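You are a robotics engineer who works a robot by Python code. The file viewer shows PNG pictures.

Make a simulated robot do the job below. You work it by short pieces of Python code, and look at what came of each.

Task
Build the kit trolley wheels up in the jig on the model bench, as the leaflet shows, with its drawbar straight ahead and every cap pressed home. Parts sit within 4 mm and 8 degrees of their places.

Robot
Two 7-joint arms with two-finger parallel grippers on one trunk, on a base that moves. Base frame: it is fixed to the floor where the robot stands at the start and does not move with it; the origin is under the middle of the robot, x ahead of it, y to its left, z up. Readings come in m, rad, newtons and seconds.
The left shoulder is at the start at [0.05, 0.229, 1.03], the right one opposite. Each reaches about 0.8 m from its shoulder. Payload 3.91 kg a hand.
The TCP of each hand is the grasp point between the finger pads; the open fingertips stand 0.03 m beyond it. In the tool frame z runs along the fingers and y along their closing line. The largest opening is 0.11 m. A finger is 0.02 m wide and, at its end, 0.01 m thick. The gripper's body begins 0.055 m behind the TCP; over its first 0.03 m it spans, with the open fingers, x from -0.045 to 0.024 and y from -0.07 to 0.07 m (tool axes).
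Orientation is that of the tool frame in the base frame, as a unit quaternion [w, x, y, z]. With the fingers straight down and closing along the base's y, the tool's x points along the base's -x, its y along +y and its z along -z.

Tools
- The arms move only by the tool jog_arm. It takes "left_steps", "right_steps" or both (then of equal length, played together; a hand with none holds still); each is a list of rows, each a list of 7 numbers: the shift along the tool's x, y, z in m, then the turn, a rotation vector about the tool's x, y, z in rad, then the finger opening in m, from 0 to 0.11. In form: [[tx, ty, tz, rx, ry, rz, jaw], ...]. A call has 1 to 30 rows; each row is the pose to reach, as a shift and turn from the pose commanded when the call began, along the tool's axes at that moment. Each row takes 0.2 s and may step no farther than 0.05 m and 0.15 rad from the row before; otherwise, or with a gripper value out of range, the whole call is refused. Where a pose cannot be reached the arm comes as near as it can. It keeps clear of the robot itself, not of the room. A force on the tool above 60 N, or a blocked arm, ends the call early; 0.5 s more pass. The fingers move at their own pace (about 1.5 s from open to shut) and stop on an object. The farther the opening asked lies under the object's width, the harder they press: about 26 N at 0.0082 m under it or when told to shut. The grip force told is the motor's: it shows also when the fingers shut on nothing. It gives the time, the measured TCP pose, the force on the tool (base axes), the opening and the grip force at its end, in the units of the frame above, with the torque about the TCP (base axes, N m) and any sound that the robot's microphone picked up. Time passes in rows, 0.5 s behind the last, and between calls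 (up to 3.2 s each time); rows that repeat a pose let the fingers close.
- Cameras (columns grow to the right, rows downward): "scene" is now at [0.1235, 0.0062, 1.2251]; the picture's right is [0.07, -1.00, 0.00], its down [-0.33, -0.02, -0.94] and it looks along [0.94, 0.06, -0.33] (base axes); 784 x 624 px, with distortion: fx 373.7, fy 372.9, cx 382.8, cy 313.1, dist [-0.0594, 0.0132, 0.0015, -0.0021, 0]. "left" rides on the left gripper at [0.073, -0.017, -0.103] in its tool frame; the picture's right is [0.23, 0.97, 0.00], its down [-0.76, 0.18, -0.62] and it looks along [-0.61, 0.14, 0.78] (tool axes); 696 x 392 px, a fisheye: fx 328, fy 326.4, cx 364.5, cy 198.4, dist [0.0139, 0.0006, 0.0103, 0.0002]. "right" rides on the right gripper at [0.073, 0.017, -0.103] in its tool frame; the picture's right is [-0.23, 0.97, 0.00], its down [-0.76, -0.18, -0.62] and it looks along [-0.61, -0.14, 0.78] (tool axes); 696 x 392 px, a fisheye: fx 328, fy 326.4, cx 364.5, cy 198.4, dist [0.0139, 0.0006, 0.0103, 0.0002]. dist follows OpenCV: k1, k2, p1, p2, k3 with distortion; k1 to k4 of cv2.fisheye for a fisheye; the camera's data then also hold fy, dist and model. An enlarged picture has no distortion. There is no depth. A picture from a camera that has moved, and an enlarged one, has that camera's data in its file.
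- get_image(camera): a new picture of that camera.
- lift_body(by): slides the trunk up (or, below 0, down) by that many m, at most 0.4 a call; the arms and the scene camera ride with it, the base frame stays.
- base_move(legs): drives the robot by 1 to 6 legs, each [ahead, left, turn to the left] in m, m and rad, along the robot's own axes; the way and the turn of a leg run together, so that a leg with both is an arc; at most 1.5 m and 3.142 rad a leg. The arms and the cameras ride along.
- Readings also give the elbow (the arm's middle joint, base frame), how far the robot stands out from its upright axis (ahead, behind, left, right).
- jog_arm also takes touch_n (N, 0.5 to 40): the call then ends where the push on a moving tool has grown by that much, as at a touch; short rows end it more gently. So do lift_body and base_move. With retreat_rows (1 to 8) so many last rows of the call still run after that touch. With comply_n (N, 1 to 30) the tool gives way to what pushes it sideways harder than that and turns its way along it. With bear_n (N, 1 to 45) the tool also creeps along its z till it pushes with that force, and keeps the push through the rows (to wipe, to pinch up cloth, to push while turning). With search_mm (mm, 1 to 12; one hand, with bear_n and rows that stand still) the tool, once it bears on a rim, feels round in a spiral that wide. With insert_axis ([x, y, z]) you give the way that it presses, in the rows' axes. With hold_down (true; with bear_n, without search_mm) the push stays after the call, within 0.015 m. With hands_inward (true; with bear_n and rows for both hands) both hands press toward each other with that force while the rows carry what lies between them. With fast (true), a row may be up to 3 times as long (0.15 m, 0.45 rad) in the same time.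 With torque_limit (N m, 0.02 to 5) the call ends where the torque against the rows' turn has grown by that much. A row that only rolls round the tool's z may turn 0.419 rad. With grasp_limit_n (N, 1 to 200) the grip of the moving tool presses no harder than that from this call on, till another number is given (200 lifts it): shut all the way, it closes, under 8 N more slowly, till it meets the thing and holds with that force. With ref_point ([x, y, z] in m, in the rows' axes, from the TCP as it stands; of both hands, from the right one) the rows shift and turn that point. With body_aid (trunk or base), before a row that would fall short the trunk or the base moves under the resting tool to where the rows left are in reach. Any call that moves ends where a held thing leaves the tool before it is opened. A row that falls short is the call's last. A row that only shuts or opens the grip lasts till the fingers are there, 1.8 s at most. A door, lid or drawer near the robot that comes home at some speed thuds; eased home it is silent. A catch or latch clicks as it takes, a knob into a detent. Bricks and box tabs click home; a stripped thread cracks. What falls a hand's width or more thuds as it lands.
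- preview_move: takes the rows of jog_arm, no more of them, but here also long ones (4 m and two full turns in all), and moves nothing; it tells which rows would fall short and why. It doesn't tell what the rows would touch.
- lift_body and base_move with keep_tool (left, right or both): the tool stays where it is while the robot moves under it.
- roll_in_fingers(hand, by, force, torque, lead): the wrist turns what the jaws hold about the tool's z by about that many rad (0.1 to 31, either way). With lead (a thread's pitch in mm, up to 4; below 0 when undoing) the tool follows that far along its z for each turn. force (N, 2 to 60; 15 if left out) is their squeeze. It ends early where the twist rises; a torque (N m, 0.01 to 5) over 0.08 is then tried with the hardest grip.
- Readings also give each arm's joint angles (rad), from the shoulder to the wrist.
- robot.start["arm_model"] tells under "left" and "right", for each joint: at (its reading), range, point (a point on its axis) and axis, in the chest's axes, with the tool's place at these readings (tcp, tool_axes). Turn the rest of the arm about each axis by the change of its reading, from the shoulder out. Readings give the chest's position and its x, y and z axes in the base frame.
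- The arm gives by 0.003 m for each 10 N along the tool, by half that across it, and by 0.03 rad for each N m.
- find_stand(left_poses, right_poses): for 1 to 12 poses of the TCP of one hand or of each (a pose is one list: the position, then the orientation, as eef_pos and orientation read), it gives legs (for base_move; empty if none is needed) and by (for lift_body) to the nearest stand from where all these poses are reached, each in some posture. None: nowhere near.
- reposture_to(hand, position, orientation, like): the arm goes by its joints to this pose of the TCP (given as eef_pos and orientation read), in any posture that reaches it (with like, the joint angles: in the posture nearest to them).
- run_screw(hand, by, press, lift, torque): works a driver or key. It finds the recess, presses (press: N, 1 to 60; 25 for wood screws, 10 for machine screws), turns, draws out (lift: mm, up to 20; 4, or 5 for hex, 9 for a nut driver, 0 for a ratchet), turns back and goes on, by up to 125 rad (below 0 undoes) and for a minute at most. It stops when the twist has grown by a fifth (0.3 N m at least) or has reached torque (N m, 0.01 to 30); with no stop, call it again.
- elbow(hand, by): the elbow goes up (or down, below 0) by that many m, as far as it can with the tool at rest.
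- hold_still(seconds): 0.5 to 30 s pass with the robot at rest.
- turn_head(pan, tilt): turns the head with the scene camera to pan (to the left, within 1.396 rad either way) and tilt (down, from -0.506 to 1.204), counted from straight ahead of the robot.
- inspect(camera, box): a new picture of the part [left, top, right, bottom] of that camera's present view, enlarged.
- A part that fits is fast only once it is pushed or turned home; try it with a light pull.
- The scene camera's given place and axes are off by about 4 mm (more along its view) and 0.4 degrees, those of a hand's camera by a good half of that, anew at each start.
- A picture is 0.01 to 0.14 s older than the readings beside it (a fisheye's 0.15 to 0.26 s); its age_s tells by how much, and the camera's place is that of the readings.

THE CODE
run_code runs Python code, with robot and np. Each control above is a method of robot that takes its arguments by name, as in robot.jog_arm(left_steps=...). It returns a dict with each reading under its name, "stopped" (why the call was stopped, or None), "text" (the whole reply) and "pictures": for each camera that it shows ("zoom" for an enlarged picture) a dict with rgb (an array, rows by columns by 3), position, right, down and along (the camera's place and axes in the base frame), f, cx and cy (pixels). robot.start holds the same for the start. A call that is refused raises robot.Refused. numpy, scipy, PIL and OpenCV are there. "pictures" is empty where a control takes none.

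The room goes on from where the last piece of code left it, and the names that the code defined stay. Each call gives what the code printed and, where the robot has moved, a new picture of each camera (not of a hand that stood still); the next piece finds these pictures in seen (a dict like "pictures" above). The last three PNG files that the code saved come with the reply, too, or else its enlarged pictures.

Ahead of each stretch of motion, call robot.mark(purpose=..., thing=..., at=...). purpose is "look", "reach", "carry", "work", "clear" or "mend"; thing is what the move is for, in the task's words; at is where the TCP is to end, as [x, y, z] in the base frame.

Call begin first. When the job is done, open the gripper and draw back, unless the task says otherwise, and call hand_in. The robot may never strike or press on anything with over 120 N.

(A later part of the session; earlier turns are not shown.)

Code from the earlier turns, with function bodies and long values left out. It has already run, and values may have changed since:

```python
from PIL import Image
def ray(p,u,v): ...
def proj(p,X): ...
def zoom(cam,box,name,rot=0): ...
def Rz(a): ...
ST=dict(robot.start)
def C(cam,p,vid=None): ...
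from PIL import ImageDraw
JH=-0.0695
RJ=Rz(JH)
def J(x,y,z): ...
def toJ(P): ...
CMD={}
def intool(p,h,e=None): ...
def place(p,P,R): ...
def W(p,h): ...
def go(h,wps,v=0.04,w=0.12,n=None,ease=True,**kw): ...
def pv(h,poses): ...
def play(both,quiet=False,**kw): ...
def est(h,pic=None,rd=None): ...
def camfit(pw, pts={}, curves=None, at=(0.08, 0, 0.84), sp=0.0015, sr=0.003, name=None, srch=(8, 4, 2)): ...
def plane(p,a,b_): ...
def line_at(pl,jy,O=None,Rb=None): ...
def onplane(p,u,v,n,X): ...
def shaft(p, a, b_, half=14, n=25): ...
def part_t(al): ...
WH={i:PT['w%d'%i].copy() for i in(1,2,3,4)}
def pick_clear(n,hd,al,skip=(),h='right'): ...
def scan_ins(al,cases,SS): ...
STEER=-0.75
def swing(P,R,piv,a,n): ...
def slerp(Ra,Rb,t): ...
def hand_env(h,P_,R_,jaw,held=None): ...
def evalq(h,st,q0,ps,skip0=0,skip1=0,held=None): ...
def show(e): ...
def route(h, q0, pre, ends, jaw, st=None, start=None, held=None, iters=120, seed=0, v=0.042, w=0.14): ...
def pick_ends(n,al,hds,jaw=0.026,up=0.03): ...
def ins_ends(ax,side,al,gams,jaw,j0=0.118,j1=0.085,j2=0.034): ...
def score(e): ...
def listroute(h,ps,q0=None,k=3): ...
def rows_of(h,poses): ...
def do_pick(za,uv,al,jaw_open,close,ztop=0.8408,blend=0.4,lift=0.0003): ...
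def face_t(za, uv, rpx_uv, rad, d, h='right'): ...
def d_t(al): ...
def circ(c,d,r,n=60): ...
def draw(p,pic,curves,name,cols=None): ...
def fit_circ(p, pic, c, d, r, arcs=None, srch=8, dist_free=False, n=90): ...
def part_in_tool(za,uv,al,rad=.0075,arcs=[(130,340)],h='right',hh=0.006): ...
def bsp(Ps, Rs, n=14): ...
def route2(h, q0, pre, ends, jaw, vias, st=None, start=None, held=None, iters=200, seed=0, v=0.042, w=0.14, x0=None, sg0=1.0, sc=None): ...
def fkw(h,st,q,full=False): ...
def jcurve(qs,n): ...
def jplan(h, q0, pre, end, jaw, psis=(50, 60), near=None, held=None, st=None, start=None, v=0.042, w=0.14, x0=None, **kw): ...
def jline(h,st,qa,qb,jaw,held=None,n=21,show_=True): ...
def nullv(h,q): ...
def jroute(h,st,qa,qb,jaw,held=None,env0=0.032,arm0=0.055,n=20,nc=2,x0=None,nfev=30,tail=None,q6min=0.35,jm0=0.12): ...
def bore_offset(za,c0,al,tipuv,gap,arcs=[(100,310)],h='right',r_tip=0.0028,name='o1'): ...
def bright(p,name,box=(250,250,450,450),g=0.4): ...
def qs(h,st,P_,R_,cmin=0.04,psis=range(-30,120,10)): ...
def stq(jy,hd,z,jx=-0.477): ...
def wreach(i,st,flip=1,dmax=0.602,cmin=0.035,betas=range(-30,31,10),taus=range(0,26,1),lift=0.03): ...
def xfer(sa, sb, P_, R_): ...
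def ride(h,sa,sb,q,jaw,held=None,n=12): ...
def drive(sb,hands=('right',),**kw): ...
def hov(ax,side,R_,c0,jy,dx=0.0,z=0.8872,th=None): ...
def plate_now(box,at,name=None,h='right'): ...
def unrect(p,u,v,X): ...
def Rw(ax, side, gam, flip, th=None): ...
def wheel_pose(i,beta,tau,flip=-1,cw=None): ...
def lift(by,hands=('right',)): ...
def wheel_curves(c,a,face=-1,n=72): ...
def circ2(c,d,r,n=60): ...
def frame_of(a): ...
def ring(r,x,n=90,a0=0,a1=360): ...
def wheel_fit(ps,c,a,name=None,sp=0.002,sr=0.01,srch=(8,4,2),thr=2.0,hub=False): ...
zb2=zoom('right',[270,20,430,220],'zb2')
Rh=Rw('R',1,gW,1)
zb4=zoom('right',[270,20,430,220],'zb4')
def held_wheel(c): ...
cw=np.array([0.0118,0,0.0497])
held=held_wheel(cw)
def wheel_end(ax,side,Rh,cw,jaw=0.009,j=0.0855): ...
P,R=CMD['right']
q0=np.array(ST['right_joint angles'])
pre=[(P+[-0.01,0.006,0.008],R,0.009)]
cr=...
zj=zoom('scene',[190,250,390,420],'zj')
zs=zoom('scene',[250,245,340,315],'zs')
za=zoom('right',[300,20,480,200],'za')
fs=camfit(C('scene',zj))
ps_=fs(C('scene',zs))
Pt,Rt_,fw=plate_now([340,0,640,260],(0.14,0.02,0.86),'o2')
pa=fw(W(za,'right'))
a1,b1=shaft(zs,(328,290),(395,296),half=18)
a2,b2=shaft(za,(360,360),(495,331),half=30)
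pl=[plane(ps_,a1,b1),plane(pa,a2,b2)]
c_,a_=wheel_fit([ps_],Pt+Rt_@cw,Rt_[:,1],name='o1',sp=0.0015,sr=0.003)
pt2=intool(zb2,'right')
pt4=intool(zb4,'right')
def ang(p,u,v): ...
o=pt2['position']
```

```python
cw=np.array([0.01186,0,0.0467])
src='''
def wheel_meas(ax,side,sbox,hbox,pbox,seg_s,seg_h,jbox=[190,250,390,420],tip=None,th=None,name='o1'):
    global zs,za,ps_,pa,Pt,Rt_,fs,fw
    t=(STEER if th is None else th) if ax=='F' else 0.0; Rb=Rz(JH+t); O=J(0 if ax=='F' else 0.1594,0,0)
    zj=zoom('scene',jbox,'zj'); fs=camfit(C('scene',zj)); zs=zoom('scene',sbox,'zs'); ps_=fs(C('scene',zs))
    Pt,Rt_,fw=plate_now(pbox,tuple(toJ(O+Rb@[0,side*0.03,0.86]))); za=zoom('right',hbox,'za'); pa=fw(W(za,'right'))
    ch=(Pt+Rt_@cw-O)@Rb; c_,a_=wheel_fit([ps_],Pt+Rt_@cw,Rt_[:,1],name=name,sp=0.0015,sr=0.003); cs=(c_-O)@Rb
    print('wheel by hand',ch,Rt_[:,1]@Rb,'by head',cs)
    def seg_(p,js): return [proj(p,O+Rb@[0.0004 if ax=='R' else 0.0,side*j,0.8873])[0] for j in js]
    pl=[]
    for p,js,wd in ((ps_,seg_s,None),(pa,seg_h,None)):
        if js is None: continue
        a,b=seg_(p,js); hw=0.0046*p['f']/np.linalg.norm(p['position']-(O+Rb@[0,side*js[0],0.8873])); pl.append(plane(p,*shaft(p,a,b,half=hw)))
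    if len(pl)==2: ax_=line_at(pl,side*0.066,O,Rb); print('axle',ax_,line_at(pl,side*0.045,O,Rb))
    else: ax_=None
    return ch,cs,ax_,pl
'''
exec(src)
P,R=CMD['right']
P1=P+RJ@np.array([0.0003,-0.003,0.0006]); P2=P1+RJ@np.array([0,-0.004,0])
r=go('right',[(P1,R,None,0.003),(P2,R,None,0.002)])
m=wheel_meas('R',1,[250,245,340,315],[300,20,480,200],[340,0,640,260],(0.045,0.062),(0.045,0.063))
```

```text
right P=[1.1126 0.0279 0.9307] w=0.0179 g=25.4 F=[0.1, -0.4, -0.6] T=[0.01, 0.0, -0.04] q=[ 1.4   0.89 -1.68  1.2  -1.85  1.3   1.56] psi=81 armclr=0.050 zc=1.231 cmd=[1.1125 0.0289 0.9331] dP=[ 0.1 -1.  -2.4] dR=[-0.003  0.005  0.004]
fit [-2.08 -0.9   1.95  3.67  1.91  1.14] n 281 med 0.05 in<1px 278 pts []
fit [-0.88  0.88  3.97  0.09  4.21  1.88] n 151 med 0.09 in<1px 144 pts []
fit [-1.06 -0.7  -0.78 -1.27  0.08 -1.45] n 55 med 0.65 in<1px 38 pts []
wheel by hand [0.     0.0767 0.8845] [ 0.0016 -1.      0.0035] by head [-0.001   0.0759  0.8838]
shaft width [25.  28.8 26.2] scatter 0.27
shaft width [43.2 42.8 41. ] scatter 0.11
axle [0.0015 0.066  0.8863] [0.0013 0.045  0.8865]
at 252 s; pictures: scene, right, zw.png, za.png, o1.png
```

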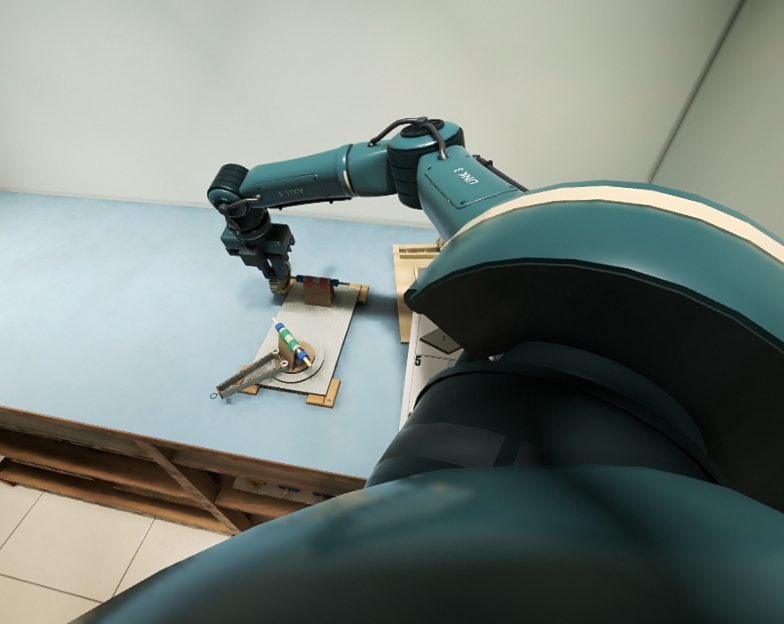

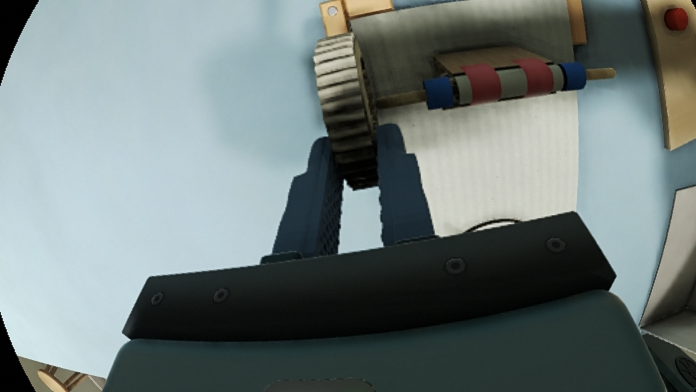

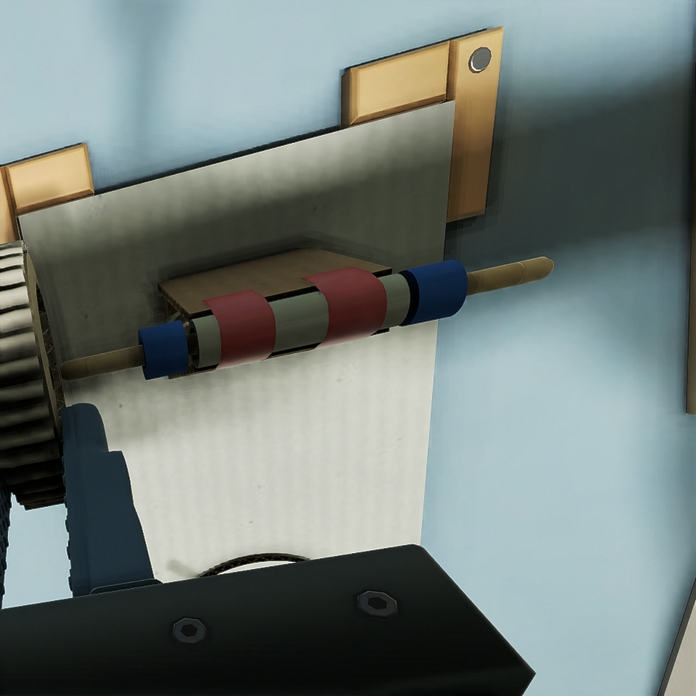

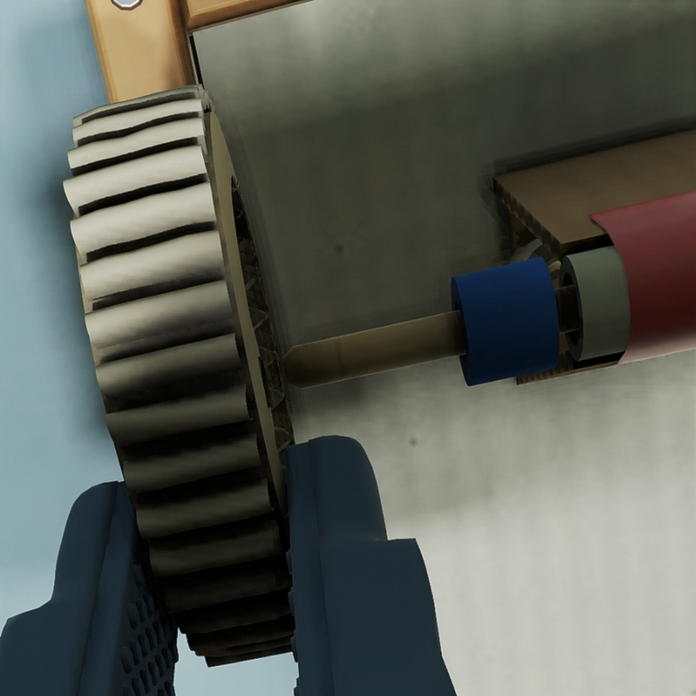

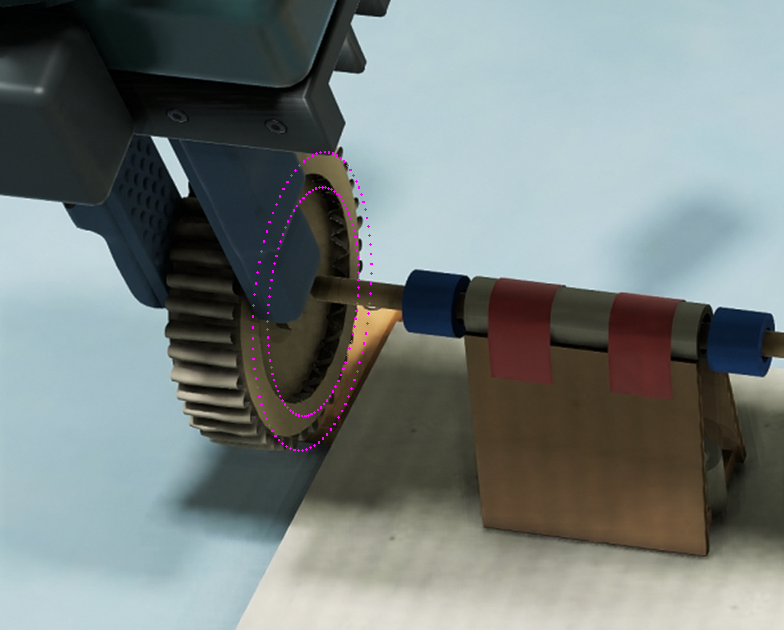

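```python
src='''
def wheel_meas(ax,side,sbox,hbox,seg_s,seg_h,c_guess,jbox=[190,250,390,420],th=None,name='o1',dh=(0,0)):
    global zs,za,ps_,fs
    t=(STEER if th is None else th) if ax=='F' else 0.0; Rb=Rz(JH+t); O=J(0 if ax=='F' else 0.1594,0,0); AX=lambda j:O+Rb@[0.0004 if ax=='R' else 0.0,side*j,0.8873]
    zj=zoom('scene',jbox,'zj'); fs=camfit(C('scene',zj)); zs=zoom('scene',sbox,'zs'); ps_=fs(C('scene',zs)); za=zoom('right',hbox,'za'); Pe,Re=est('right',za)
    c_,a_=wheel_fit([ps_],O+Rb@np.array(c_guess),Re[:,1],name=name,sp=0.002,sr=0.002,srch=(10,6,3,2)); cs=(c_-O)@Rb; print('wheel by head',cs,a_@Rb)
    inw=-side*Rb[:,1]; face=c_+0.009*np.sign(a_@inw)*a_; N=[];E=[]
    a,b=[proj(ps_,AX(j))[0] for j in seg_s]; hw=0.0046*ps_['f']/np.linalg.norm(ps_['position']-AX(0.05)); n,d=plane(ps_,*shaft(ps_,a,b,half=hw)); N.append(n@Rb); E.append(d-n@face)
    pa=place(intool(za,'right'),c_-Re@cw,Re); faceh=c_+0.009*np.sign(Re[:,1]@inw)*Re[:,1]
    a,b=[proj(pa,AX(j))[0]+dh for j in seg_h]; hw=0.005*pa['f']/np.linalg.norm(pa['position']-AX(0.05)); a,b=shaft(pa,a,b,half=hw); n,d=plane(pa,a,b); N.append(n@Rb); E.append(d-n@faceh)
    im=Image.fromarray(np.clip(255*(za['rgb']/255.)**0.6,0,255).astype(np.uint8)); dr=ImageDraw.Draw(im); dr.line([*(a+2*(a-b)),*(b+2*(b-a))],fill=(255,0,255)); u,v=proj(pa,faceh)[0]; dr.ellipse([u-3,v-3,u+3,v+3],outline=(0,255,0)); im.save('o2.png')
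    N=np.array(N); off=np.linalg.solve(N[:,[0,2]],E); print('normals',np.round(N,2),'dist',np.round(np.array(E)*1000,2),'move dx,dz',np.round(off*1000,2))
    return cs,off
'''
exec(src)
m=wheel_meas('R',1,[250,245,340,315],[300,20,480,200],(0.045,0.058),(0.045,0.062),[0.0003,0.078,0.8872])
```

```text
fit [-2.08 -0.89  1.95  3.62  2.    1.2 ] n 282 med 0.04 in<1px 278 pts []
fit [-1.44 -0.29  0.58  0.98 -0.08 -2.64] n 101 med 0.45 in<1px 82 pts []
wheel by head [-0.0011  0.0776  0.8878] [ 0.0008 -1.      0.0027]
shaft width [25.  29.  25.5] scatter 0.26
shaft width [44. 43. 43.] scatter 0.12
normals [[ 0.67  0.01  0.74]
 [ 0.99 -0.01 -0.12]] dist [0.48 1.19] move dx,dz [ 1.15 -0.39]
at 252 s; pictures: za.png, o1.png, o2.png
```

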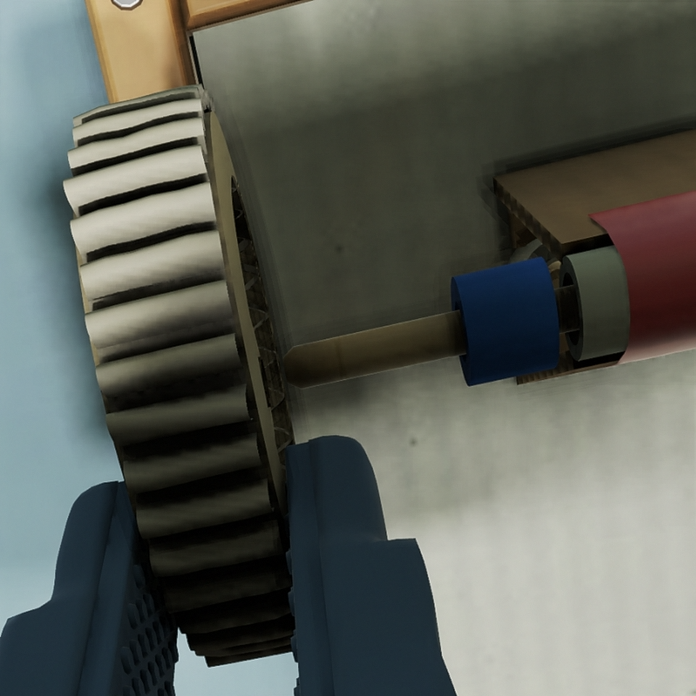

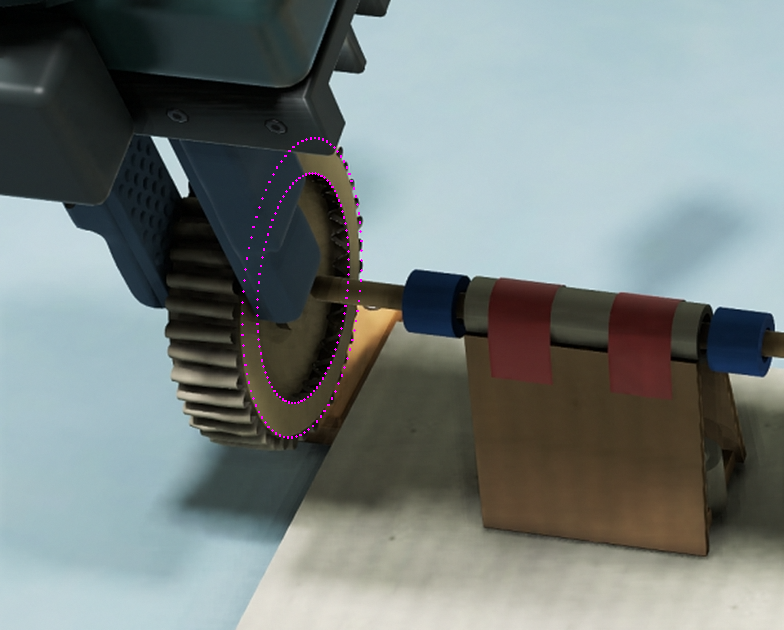

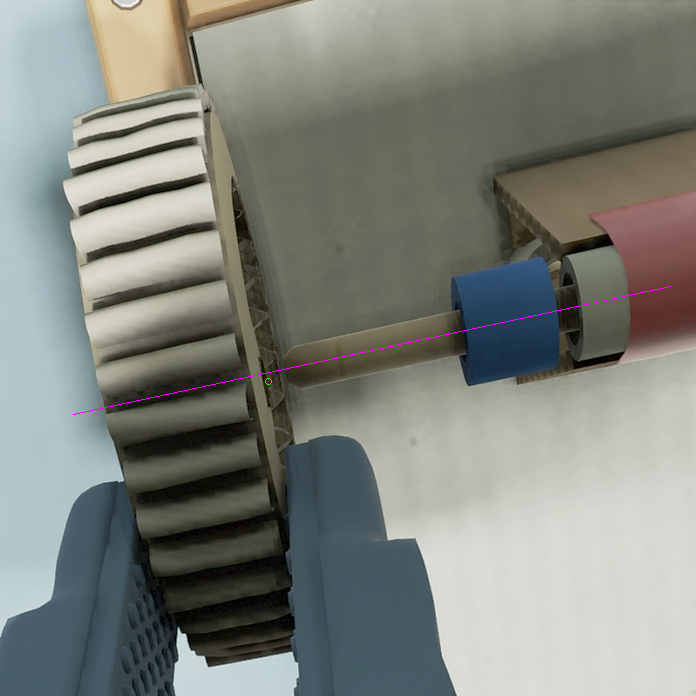

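```python
zc=zoom('right',[350,80,410,130],'zc')
def gam(p,name,g=0.45): Image.fromarray(np.clip(255*(p['rgb']/255.)**g,0,255).astype(np.uint8)).save(name+'.png')
gam(zc,'o1'); print(proj(intool(zc,'right'),[cw+[0,0.009,0],cw+[0.0035*0.925,0.009,0.0035*0.38],cw+[-0.0035*0.925,0.009,-0.0035*0.38]]))
```

```text
[[272.8757 381.9549]
 [260.9765 322.4116]
 [284.6356 440.801 ]]
at 252 s; pictures: zc.png, o1.png
```

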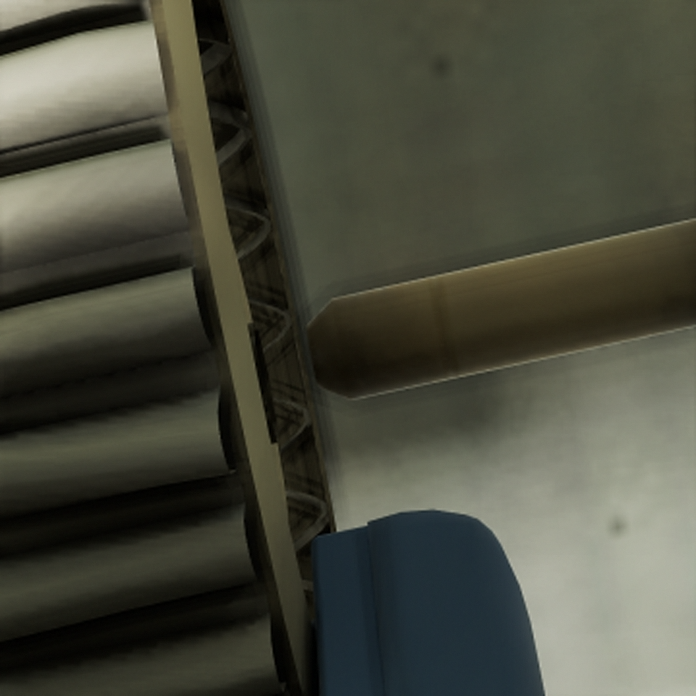

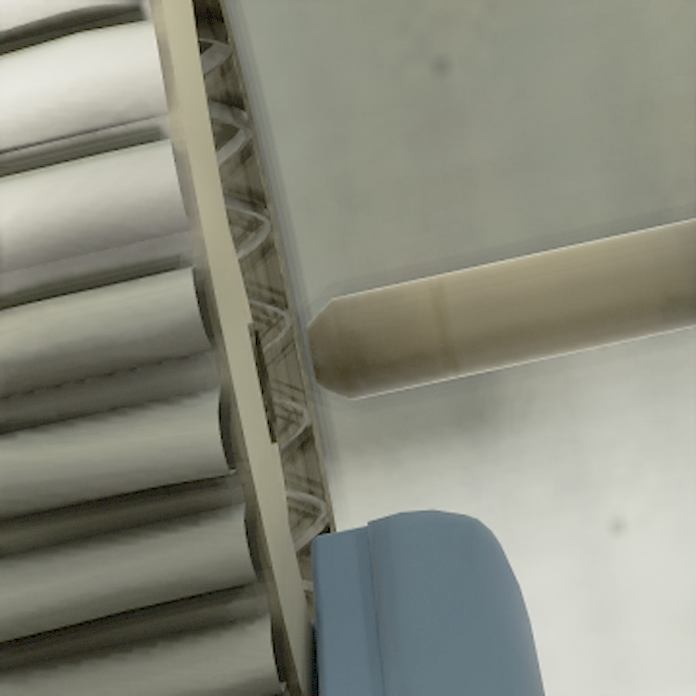

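```python
P,R=CMD['right']; off=m[1]
P1=P+RJ@np.array([0.9*off[0],-0.001,0.9*off[1]]); P2=P1+RJ@np.array([0,-0.002,0])
r=go('right',[(P1,R,None,0.001),(P2,R,None,0.001)])
m=wheel_meas('R',1,[250,245,340,315],[300,20,480,200],(0.045,0.056),(0.045,0.062),m[0]+[0.001,-0.003,-0.0004])
zc=zoom('right',[350,80,410,130],'zc'); gam(zc,'o2')
```

```text
right P=[1.113  0.0245 0.931 ] w=0.0179 g=25.5 F=[0.1, 0.2, 0.3] T=[-0.01, 0.03, -0.03] q=[ 1.4   0.9  -1.68  1.21 -1.85  1.3   1.56] psi=81 armclr=0.049 zc=1.231 cmd=[1.1133 0.0258 0.9327] dP=[-0.3 -1.3 -1.7] dR=[-0.003  0.005  0.004]
fit [-2.12 -0.92  1.98  3.57  2.03  1.21] n 278 med 0.06 in<1px 275 pts []
fit [-0.72 -0.56  1.44  0.96 -0.08 -3.48] n 101 med 0.47 in<1px 85 pts []
wheel by head [-0.0008  0.074   0.8888] [ 0.0001 -1.      0.0031]
shaft width [25.  26.5 25.5] scatter 0.21
shaft width [41.5 41.5 47. ] scatter 2.30
normals [[ 0.67  0.02  0.75]
 [ 0.99  0.05 -0.13]] dist [-0.66 -0.59] move dx,dz [-0.64 -0.31]
at 253 s; pictures: scene, right, o1.png, zc.png, o2.png
```

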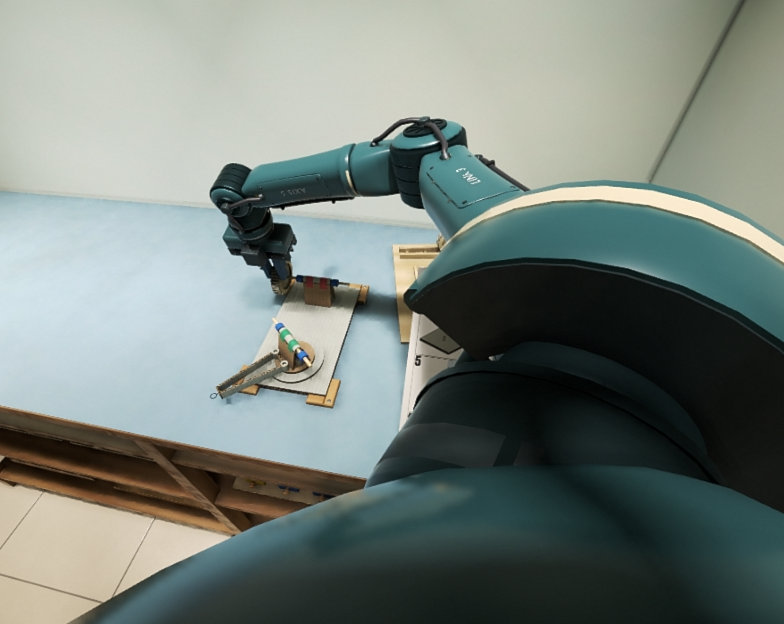

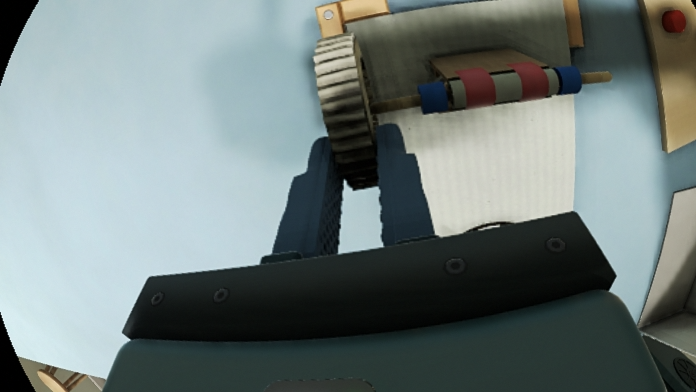

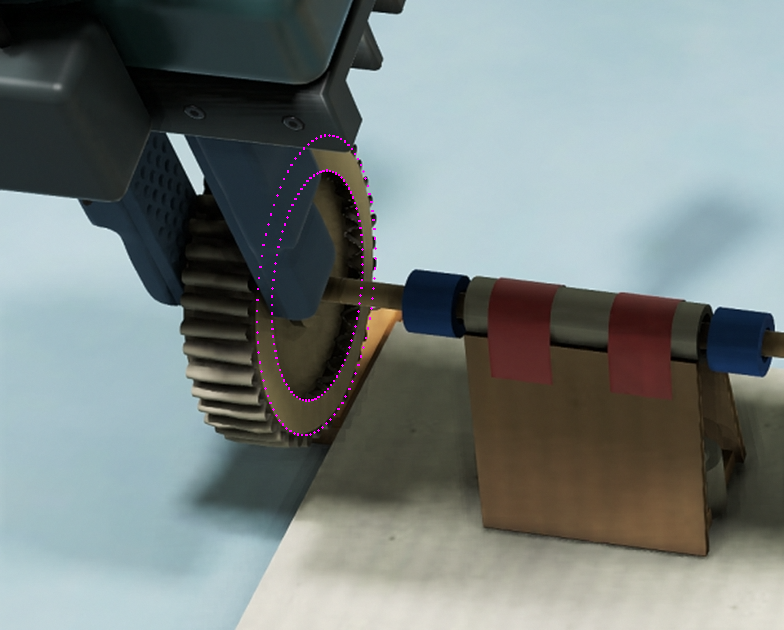

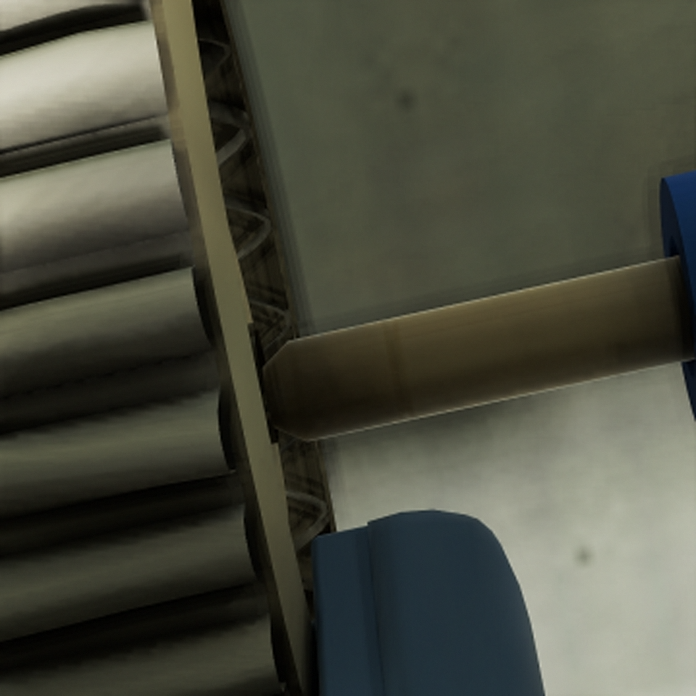

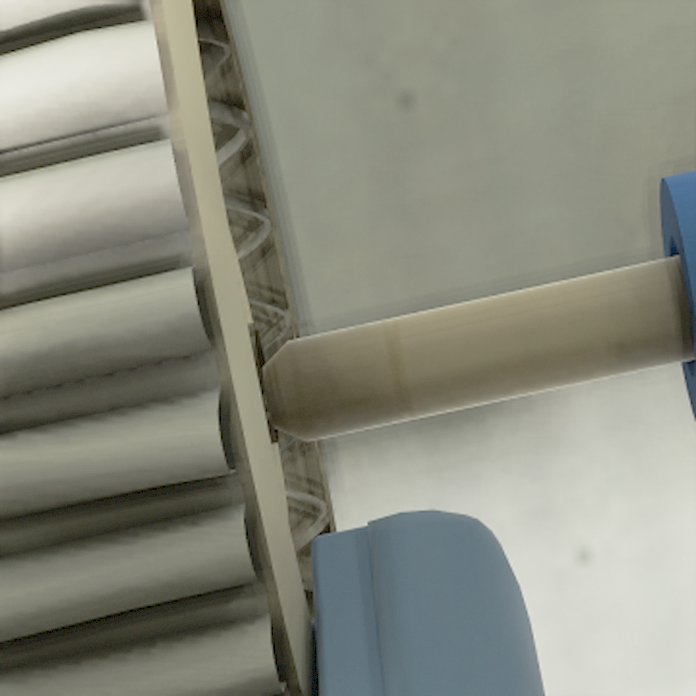

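```python
P,R=CMD['right']
P1=P+RJ@np.array([-0.0005,-0.0003,-0.0001]); P2=P1+RJ@np.array([0,-0.006,0])
r=go('right',[(P1,R,None,0.0006),(P2,R,None,0.0015)])
zs=zoom('scene',[270,245,360,315],'zs'); zc=zoom('right',[350,80,410,130],'zc'); gam(zc,'o2')
```

```text
right P=[1.1116 0.0199 0.9298] w=0.0179 g=25.3 F=[0.1, 0.3, -0.1] T=[0.01, -0.01, -0.01] q=[ 1.4   0.92 -1.68  1.24 -1.86  1.3   1.57] psi=81 armclr=0.049 zc=1.231 cmd=[1.1124 0.0196 0.9326] dP=[-0.8  0.3 -2.8] dR=[-0.003  0.005  0.004]
at 255 s; pictures: scene, right, zs.png, zc.png, o2.png
```

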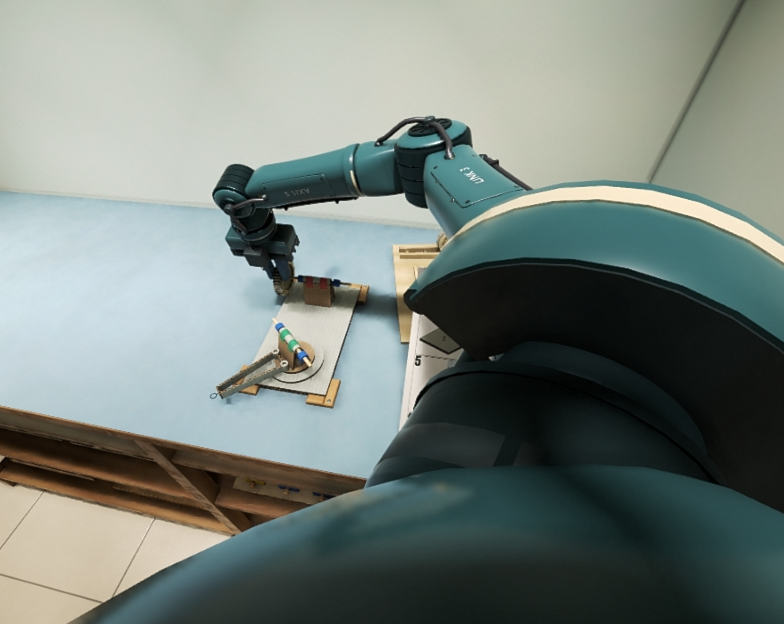

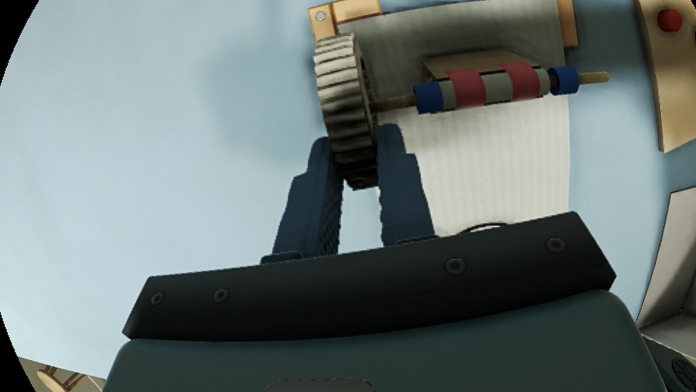

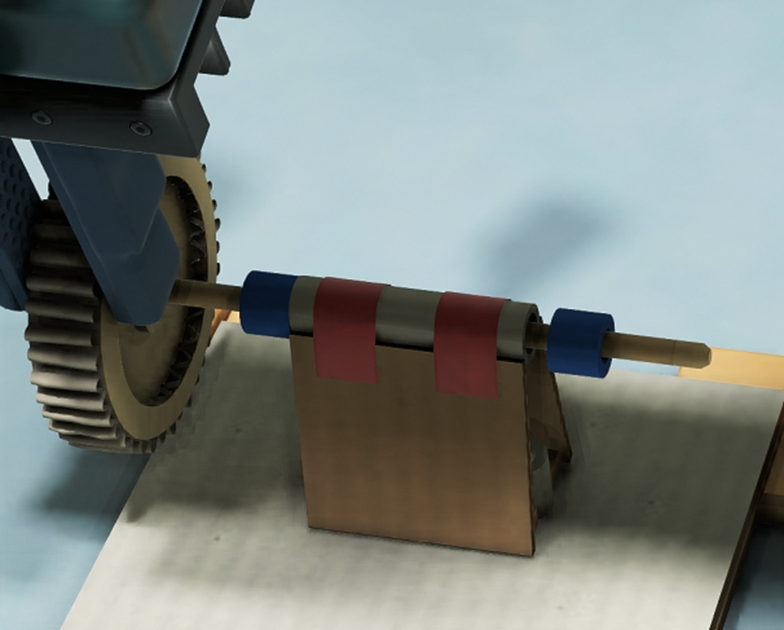

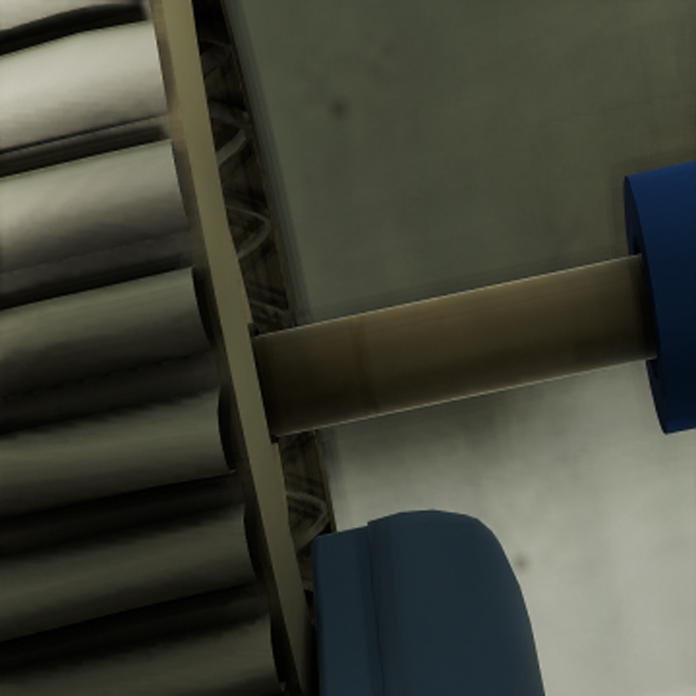

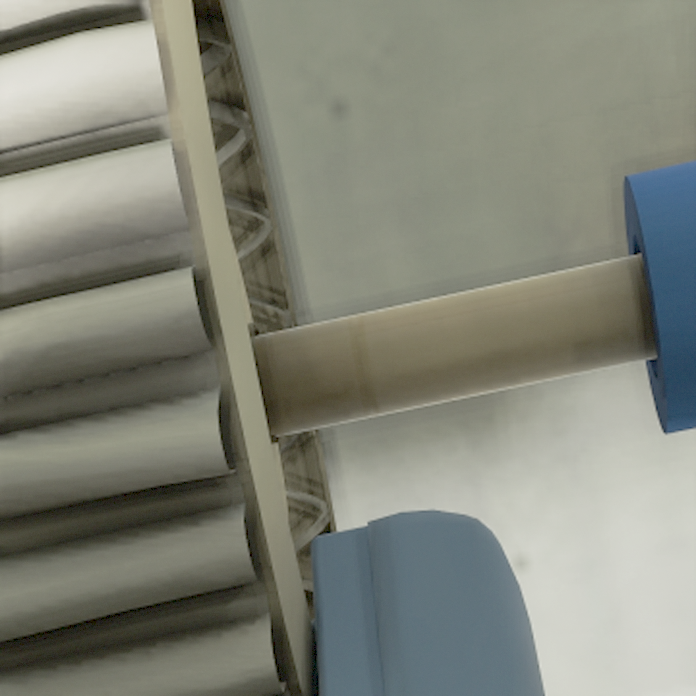

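```python
m=wheel_meas('R',1,[250,245,340,315],[300,20,480,200],(0.043,0.052),(0.043,0.058),[-0.0008,0.069,0.8875])
pr=fs(C('scene',zoom('scene',[270,245,360,315],'zs')))
a,b=shaft(pr,(625,347),(685,353),half=19); print('right shaft',[toJ(onplane(pr,*x,RJ[:,0],J(0.1598,0,0))) for x in (a,b,(711,356))])
a,b=shaft(pr,(190,293),(232,297),half=19); print('left shaft',[toJ(onplane(pr,*x,RJ[:,0],J(0.1598,0,0))) for x in (a,b)])
```

```text
fit [-2.12 -0.9   1.99  3.41  2.01  1.13] n 272 med 0.06 in<1px 267 pts []
fit [-0.94 -0.07  1.04  1.06 -0.08 -2.97] n 99 med 0.45 in<1px 88 pts []
wheel by head [-0.0017  0.0689  0.8885] [ 0.0007 -1.      0.0024]
shaft width [25. 25. 26.] scatter 0.20
shaft width [29.  44.8 21.5] scatter 4.69
normals [[ 0.67 -0.    0.74]
 [ 0.99 -0.   -0.12]] dist [0.49 1.9 ] move dx,dz [ 1.79 -0.97]
shaft width [25.5 25.5 26.2] scatter 0.10
right shaft [array([ 0.1598, -0.0503,  0.8872]), array([ 0.1598, -0.0644,  0.8872]), array([ 0.1598, -0.0706,  0.8874])]
shaft width [26.2 26.2 25.2] scatter 0.15
left shaft [array([0.1598, 0.0544, 0.8873]), array([0.1598, 0.0442, 0.8872])]
at 255 s; pictures: o1.png, o2.png, zs.png
```

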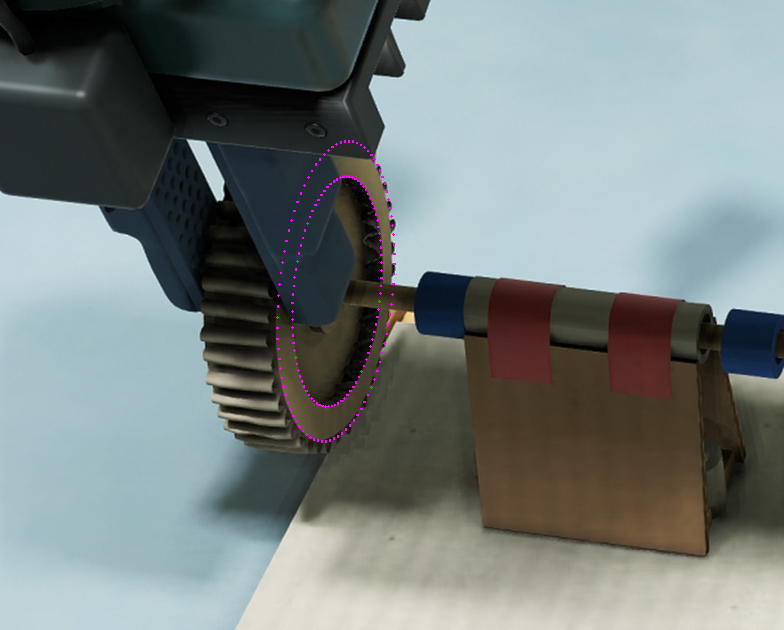

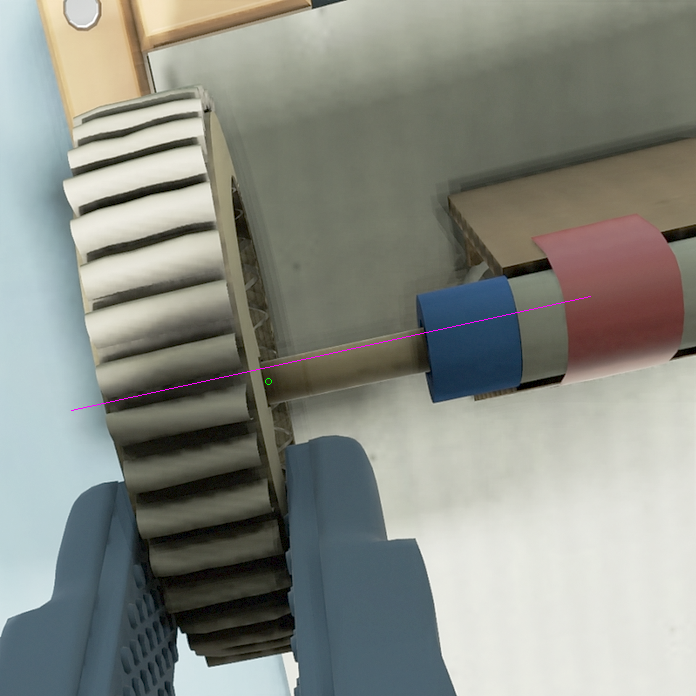

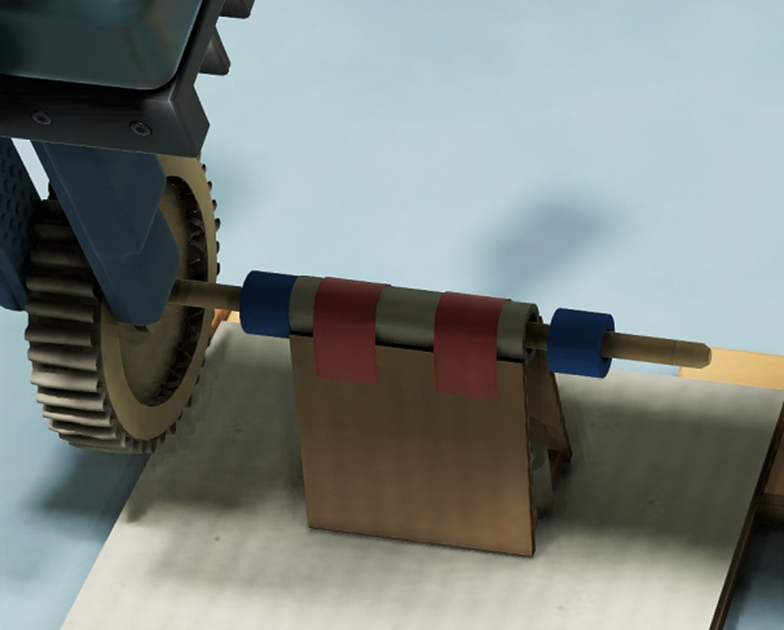

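```python
P,R=CMD['right']
P1=P+RJ@np.array([0,0,0.0005]); P2=P1+RJ@np.array([0,-0.005,0])
r=go('right',[(P1,R,None,0.0006),(P2,R,None,0.0015)])
zs=zoom('scene',[270,245,360,315],'zs'); zc=zoom('right',[350,80,410,130],'zc')
```

```text
right P=[1.1114 0.0137 0.93  ] w=0.0179 g=25.8 F=[-0.2, 0.2, 0.9] T=[0.02, -0.02, -0.02] q=[ 1.4   0.94 -1.69  1.26 -1.86  1.3   1.58] psi=82 armclr=0.048 zc=1.231 cmd=[1.112  0.0146 0.9331] dP=[-0.6 -0.9 -3.1] dR=[-0.003  0.003  0.002]
at 257 s; pictures: scene, right, zs.png, zc.png
```

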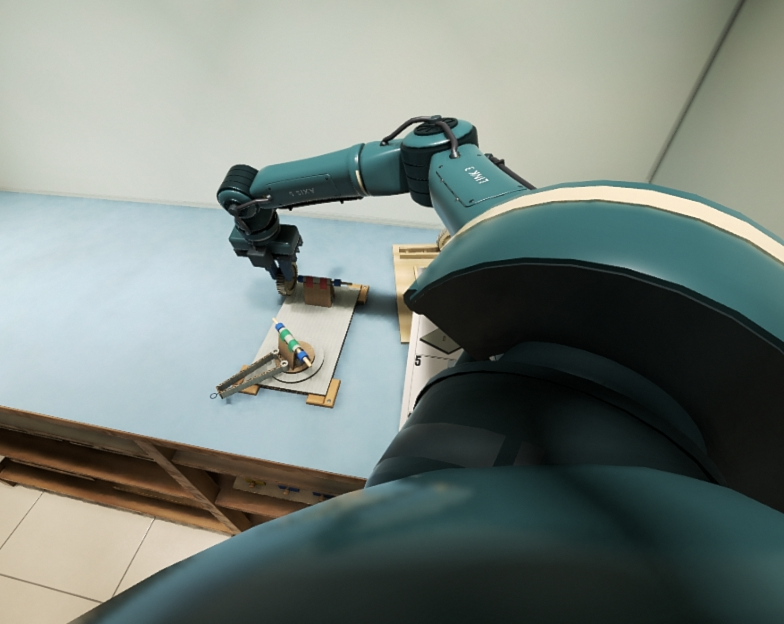

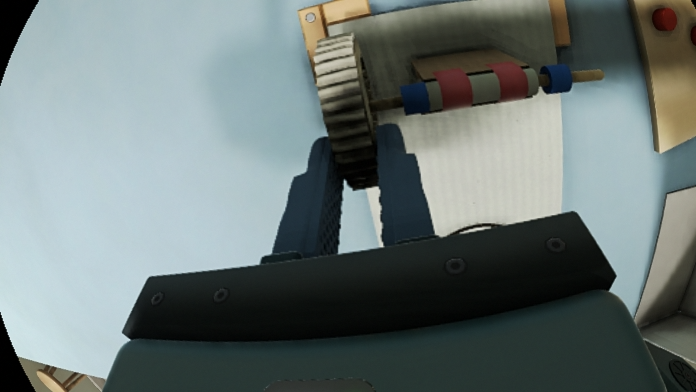

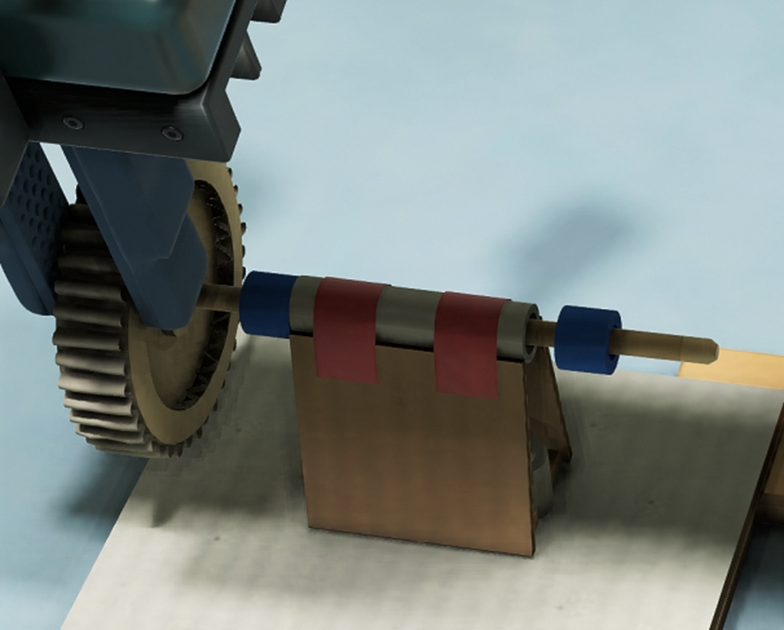

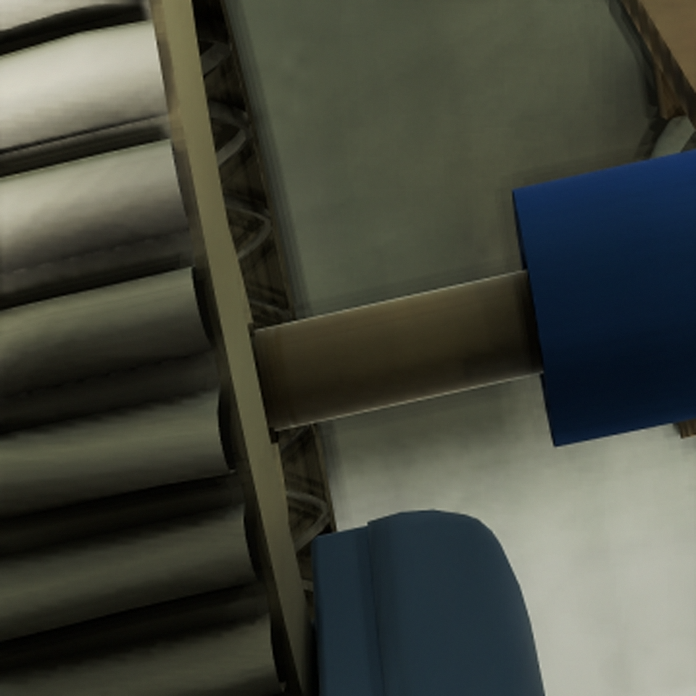

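```python
P,R=CMD['right']
P1=P+RJ@np.array([0.0003,0,0.0009]); P2=P1+RJ@np.array([0,-0.0145,0])
r=go('right',[(P1,R,None,0.0008),(P2,R,None,0.002)],touch_n=4)
zs=zoom('scene',[270,245,360,315],'zs'); zc=zoom('right',[350,80,410,130],'zc')
```

```text
right P=[ 1.1105 -0.0011  0.9313] w=0.0179 g=24.7 F=[0.4, -0.6, -0.2] T=[0.0, 0.0, 0.04] q=[ 1.4   0.99 -1.68  1.32 -1.87  1.3   1.59] psi=82 armclr=0.048 zc=1.231 cmd=[1.1113 0.0001 0.934 ] dP=[-0.8 -1.2 -2.7] dR=[-0.001  0.003  0.005]
at 259 s; pictures: scene, right, zs.png, zc.png
```

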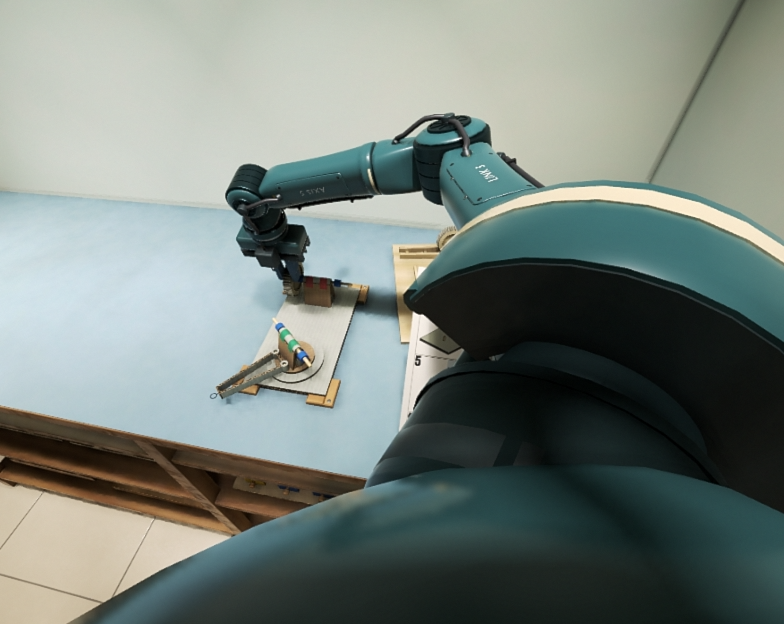

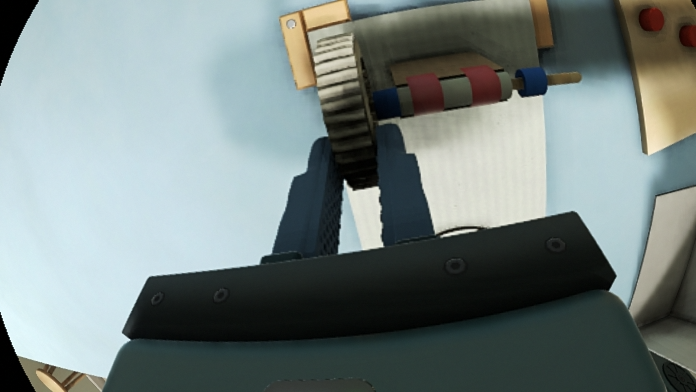

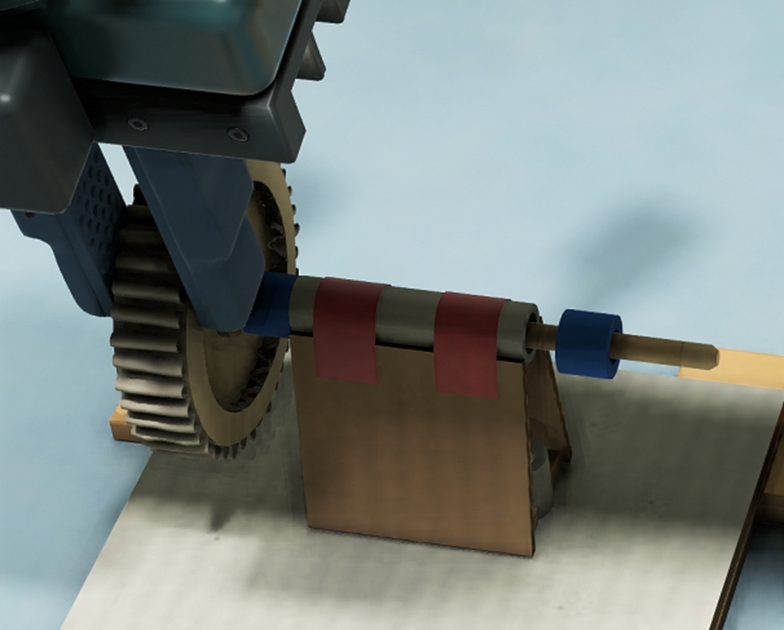

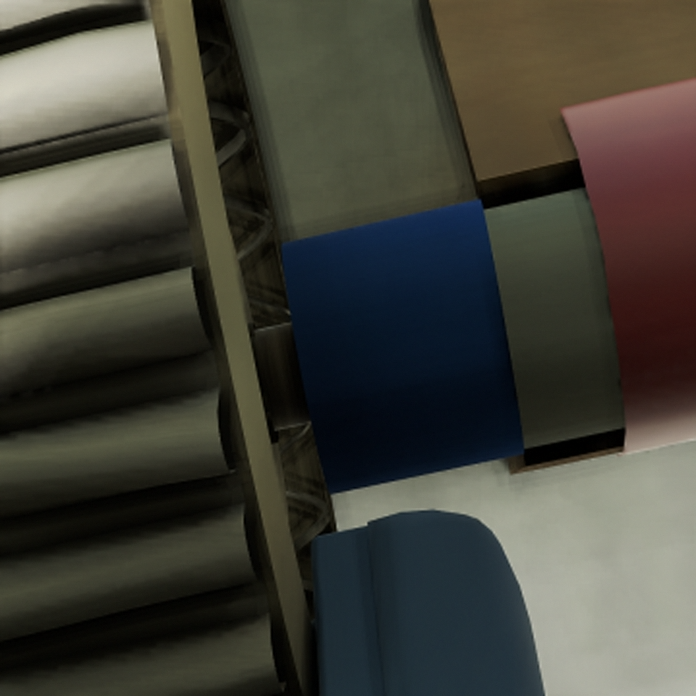

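```python
fs=camfit(C('scene',zoom('scene',[190,250,390,420],'zj'))); ps_=fs(C('scene',zs)); Pe,Re=est('right',zc)
c_,a_=wheel_fit([ps_],J(0.1585,0.050,0.888),Re[:,1],name='o1',sp=0.002,sr=0.002,srch=(10,6,3,2)); print(toJ(c_))
a,b=shaft(ps_,(635,348),(690,354),half=19); print('right shaft',[toJ(onplane(ps_,*x,RJ[:,0],J(0.1598,0,0))) for x in (a,b,(719,357))])
n,d=plane(ps_,*proj(ps_,[J(0.1598,0.05,0.8872),J(0.1598,-0.05,0.8872)])); print('e_s',n@RJ,(d-n@c_)*1000)
P,R=CMD['right']
r=go('right',[(P+RJ@np.array([0.0002,-0.0016,0]),R,None,0.001)],touch_n=3)
zc=zoom('right',[350,80,410,130],'zc')
```

```text
fit [-2.12 -0.88  1.95  3.5   2.23  1.32] n 275 med 0.06 in<1px 267 pts []
fit [-0.54 -1.13  1.64  0.97 -0.07 -2.52] n 95 med 0.39 in<1px 83 pts []
[0.158  0.0488 0.8896]
shaft width [26.2 25.5 26. ] scatter 0.09
right shaft [array([ 0.1598, -0.0526,  0.8871]), array([ 0.1598, -0.0656,  0.8871]), array([ 0.1598, -0.0725,  0.8874])]
e_s [-0.6716 -0.     -0.7409] 0.6279351922877652
right P=[ 1.1102 -0.      0.9314] w=0.0179 g=26.0 F=[0.1, 0.6, -0.4] T=[0.05, 0.01, 0.03] q=[ 1.4   0.99 -1.68  1.33 -1.87  1.29  1.59] psi=81 armclr=0.051 zc=1.231 cmd=[ 1.1114 -0.0015  0.934 ] dP=[-1.2  1.5 -2.6] dR=[0.001 0.003 0.005]
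at 260 s; pictures: scene, zj.png, o1.png, zc.png
```

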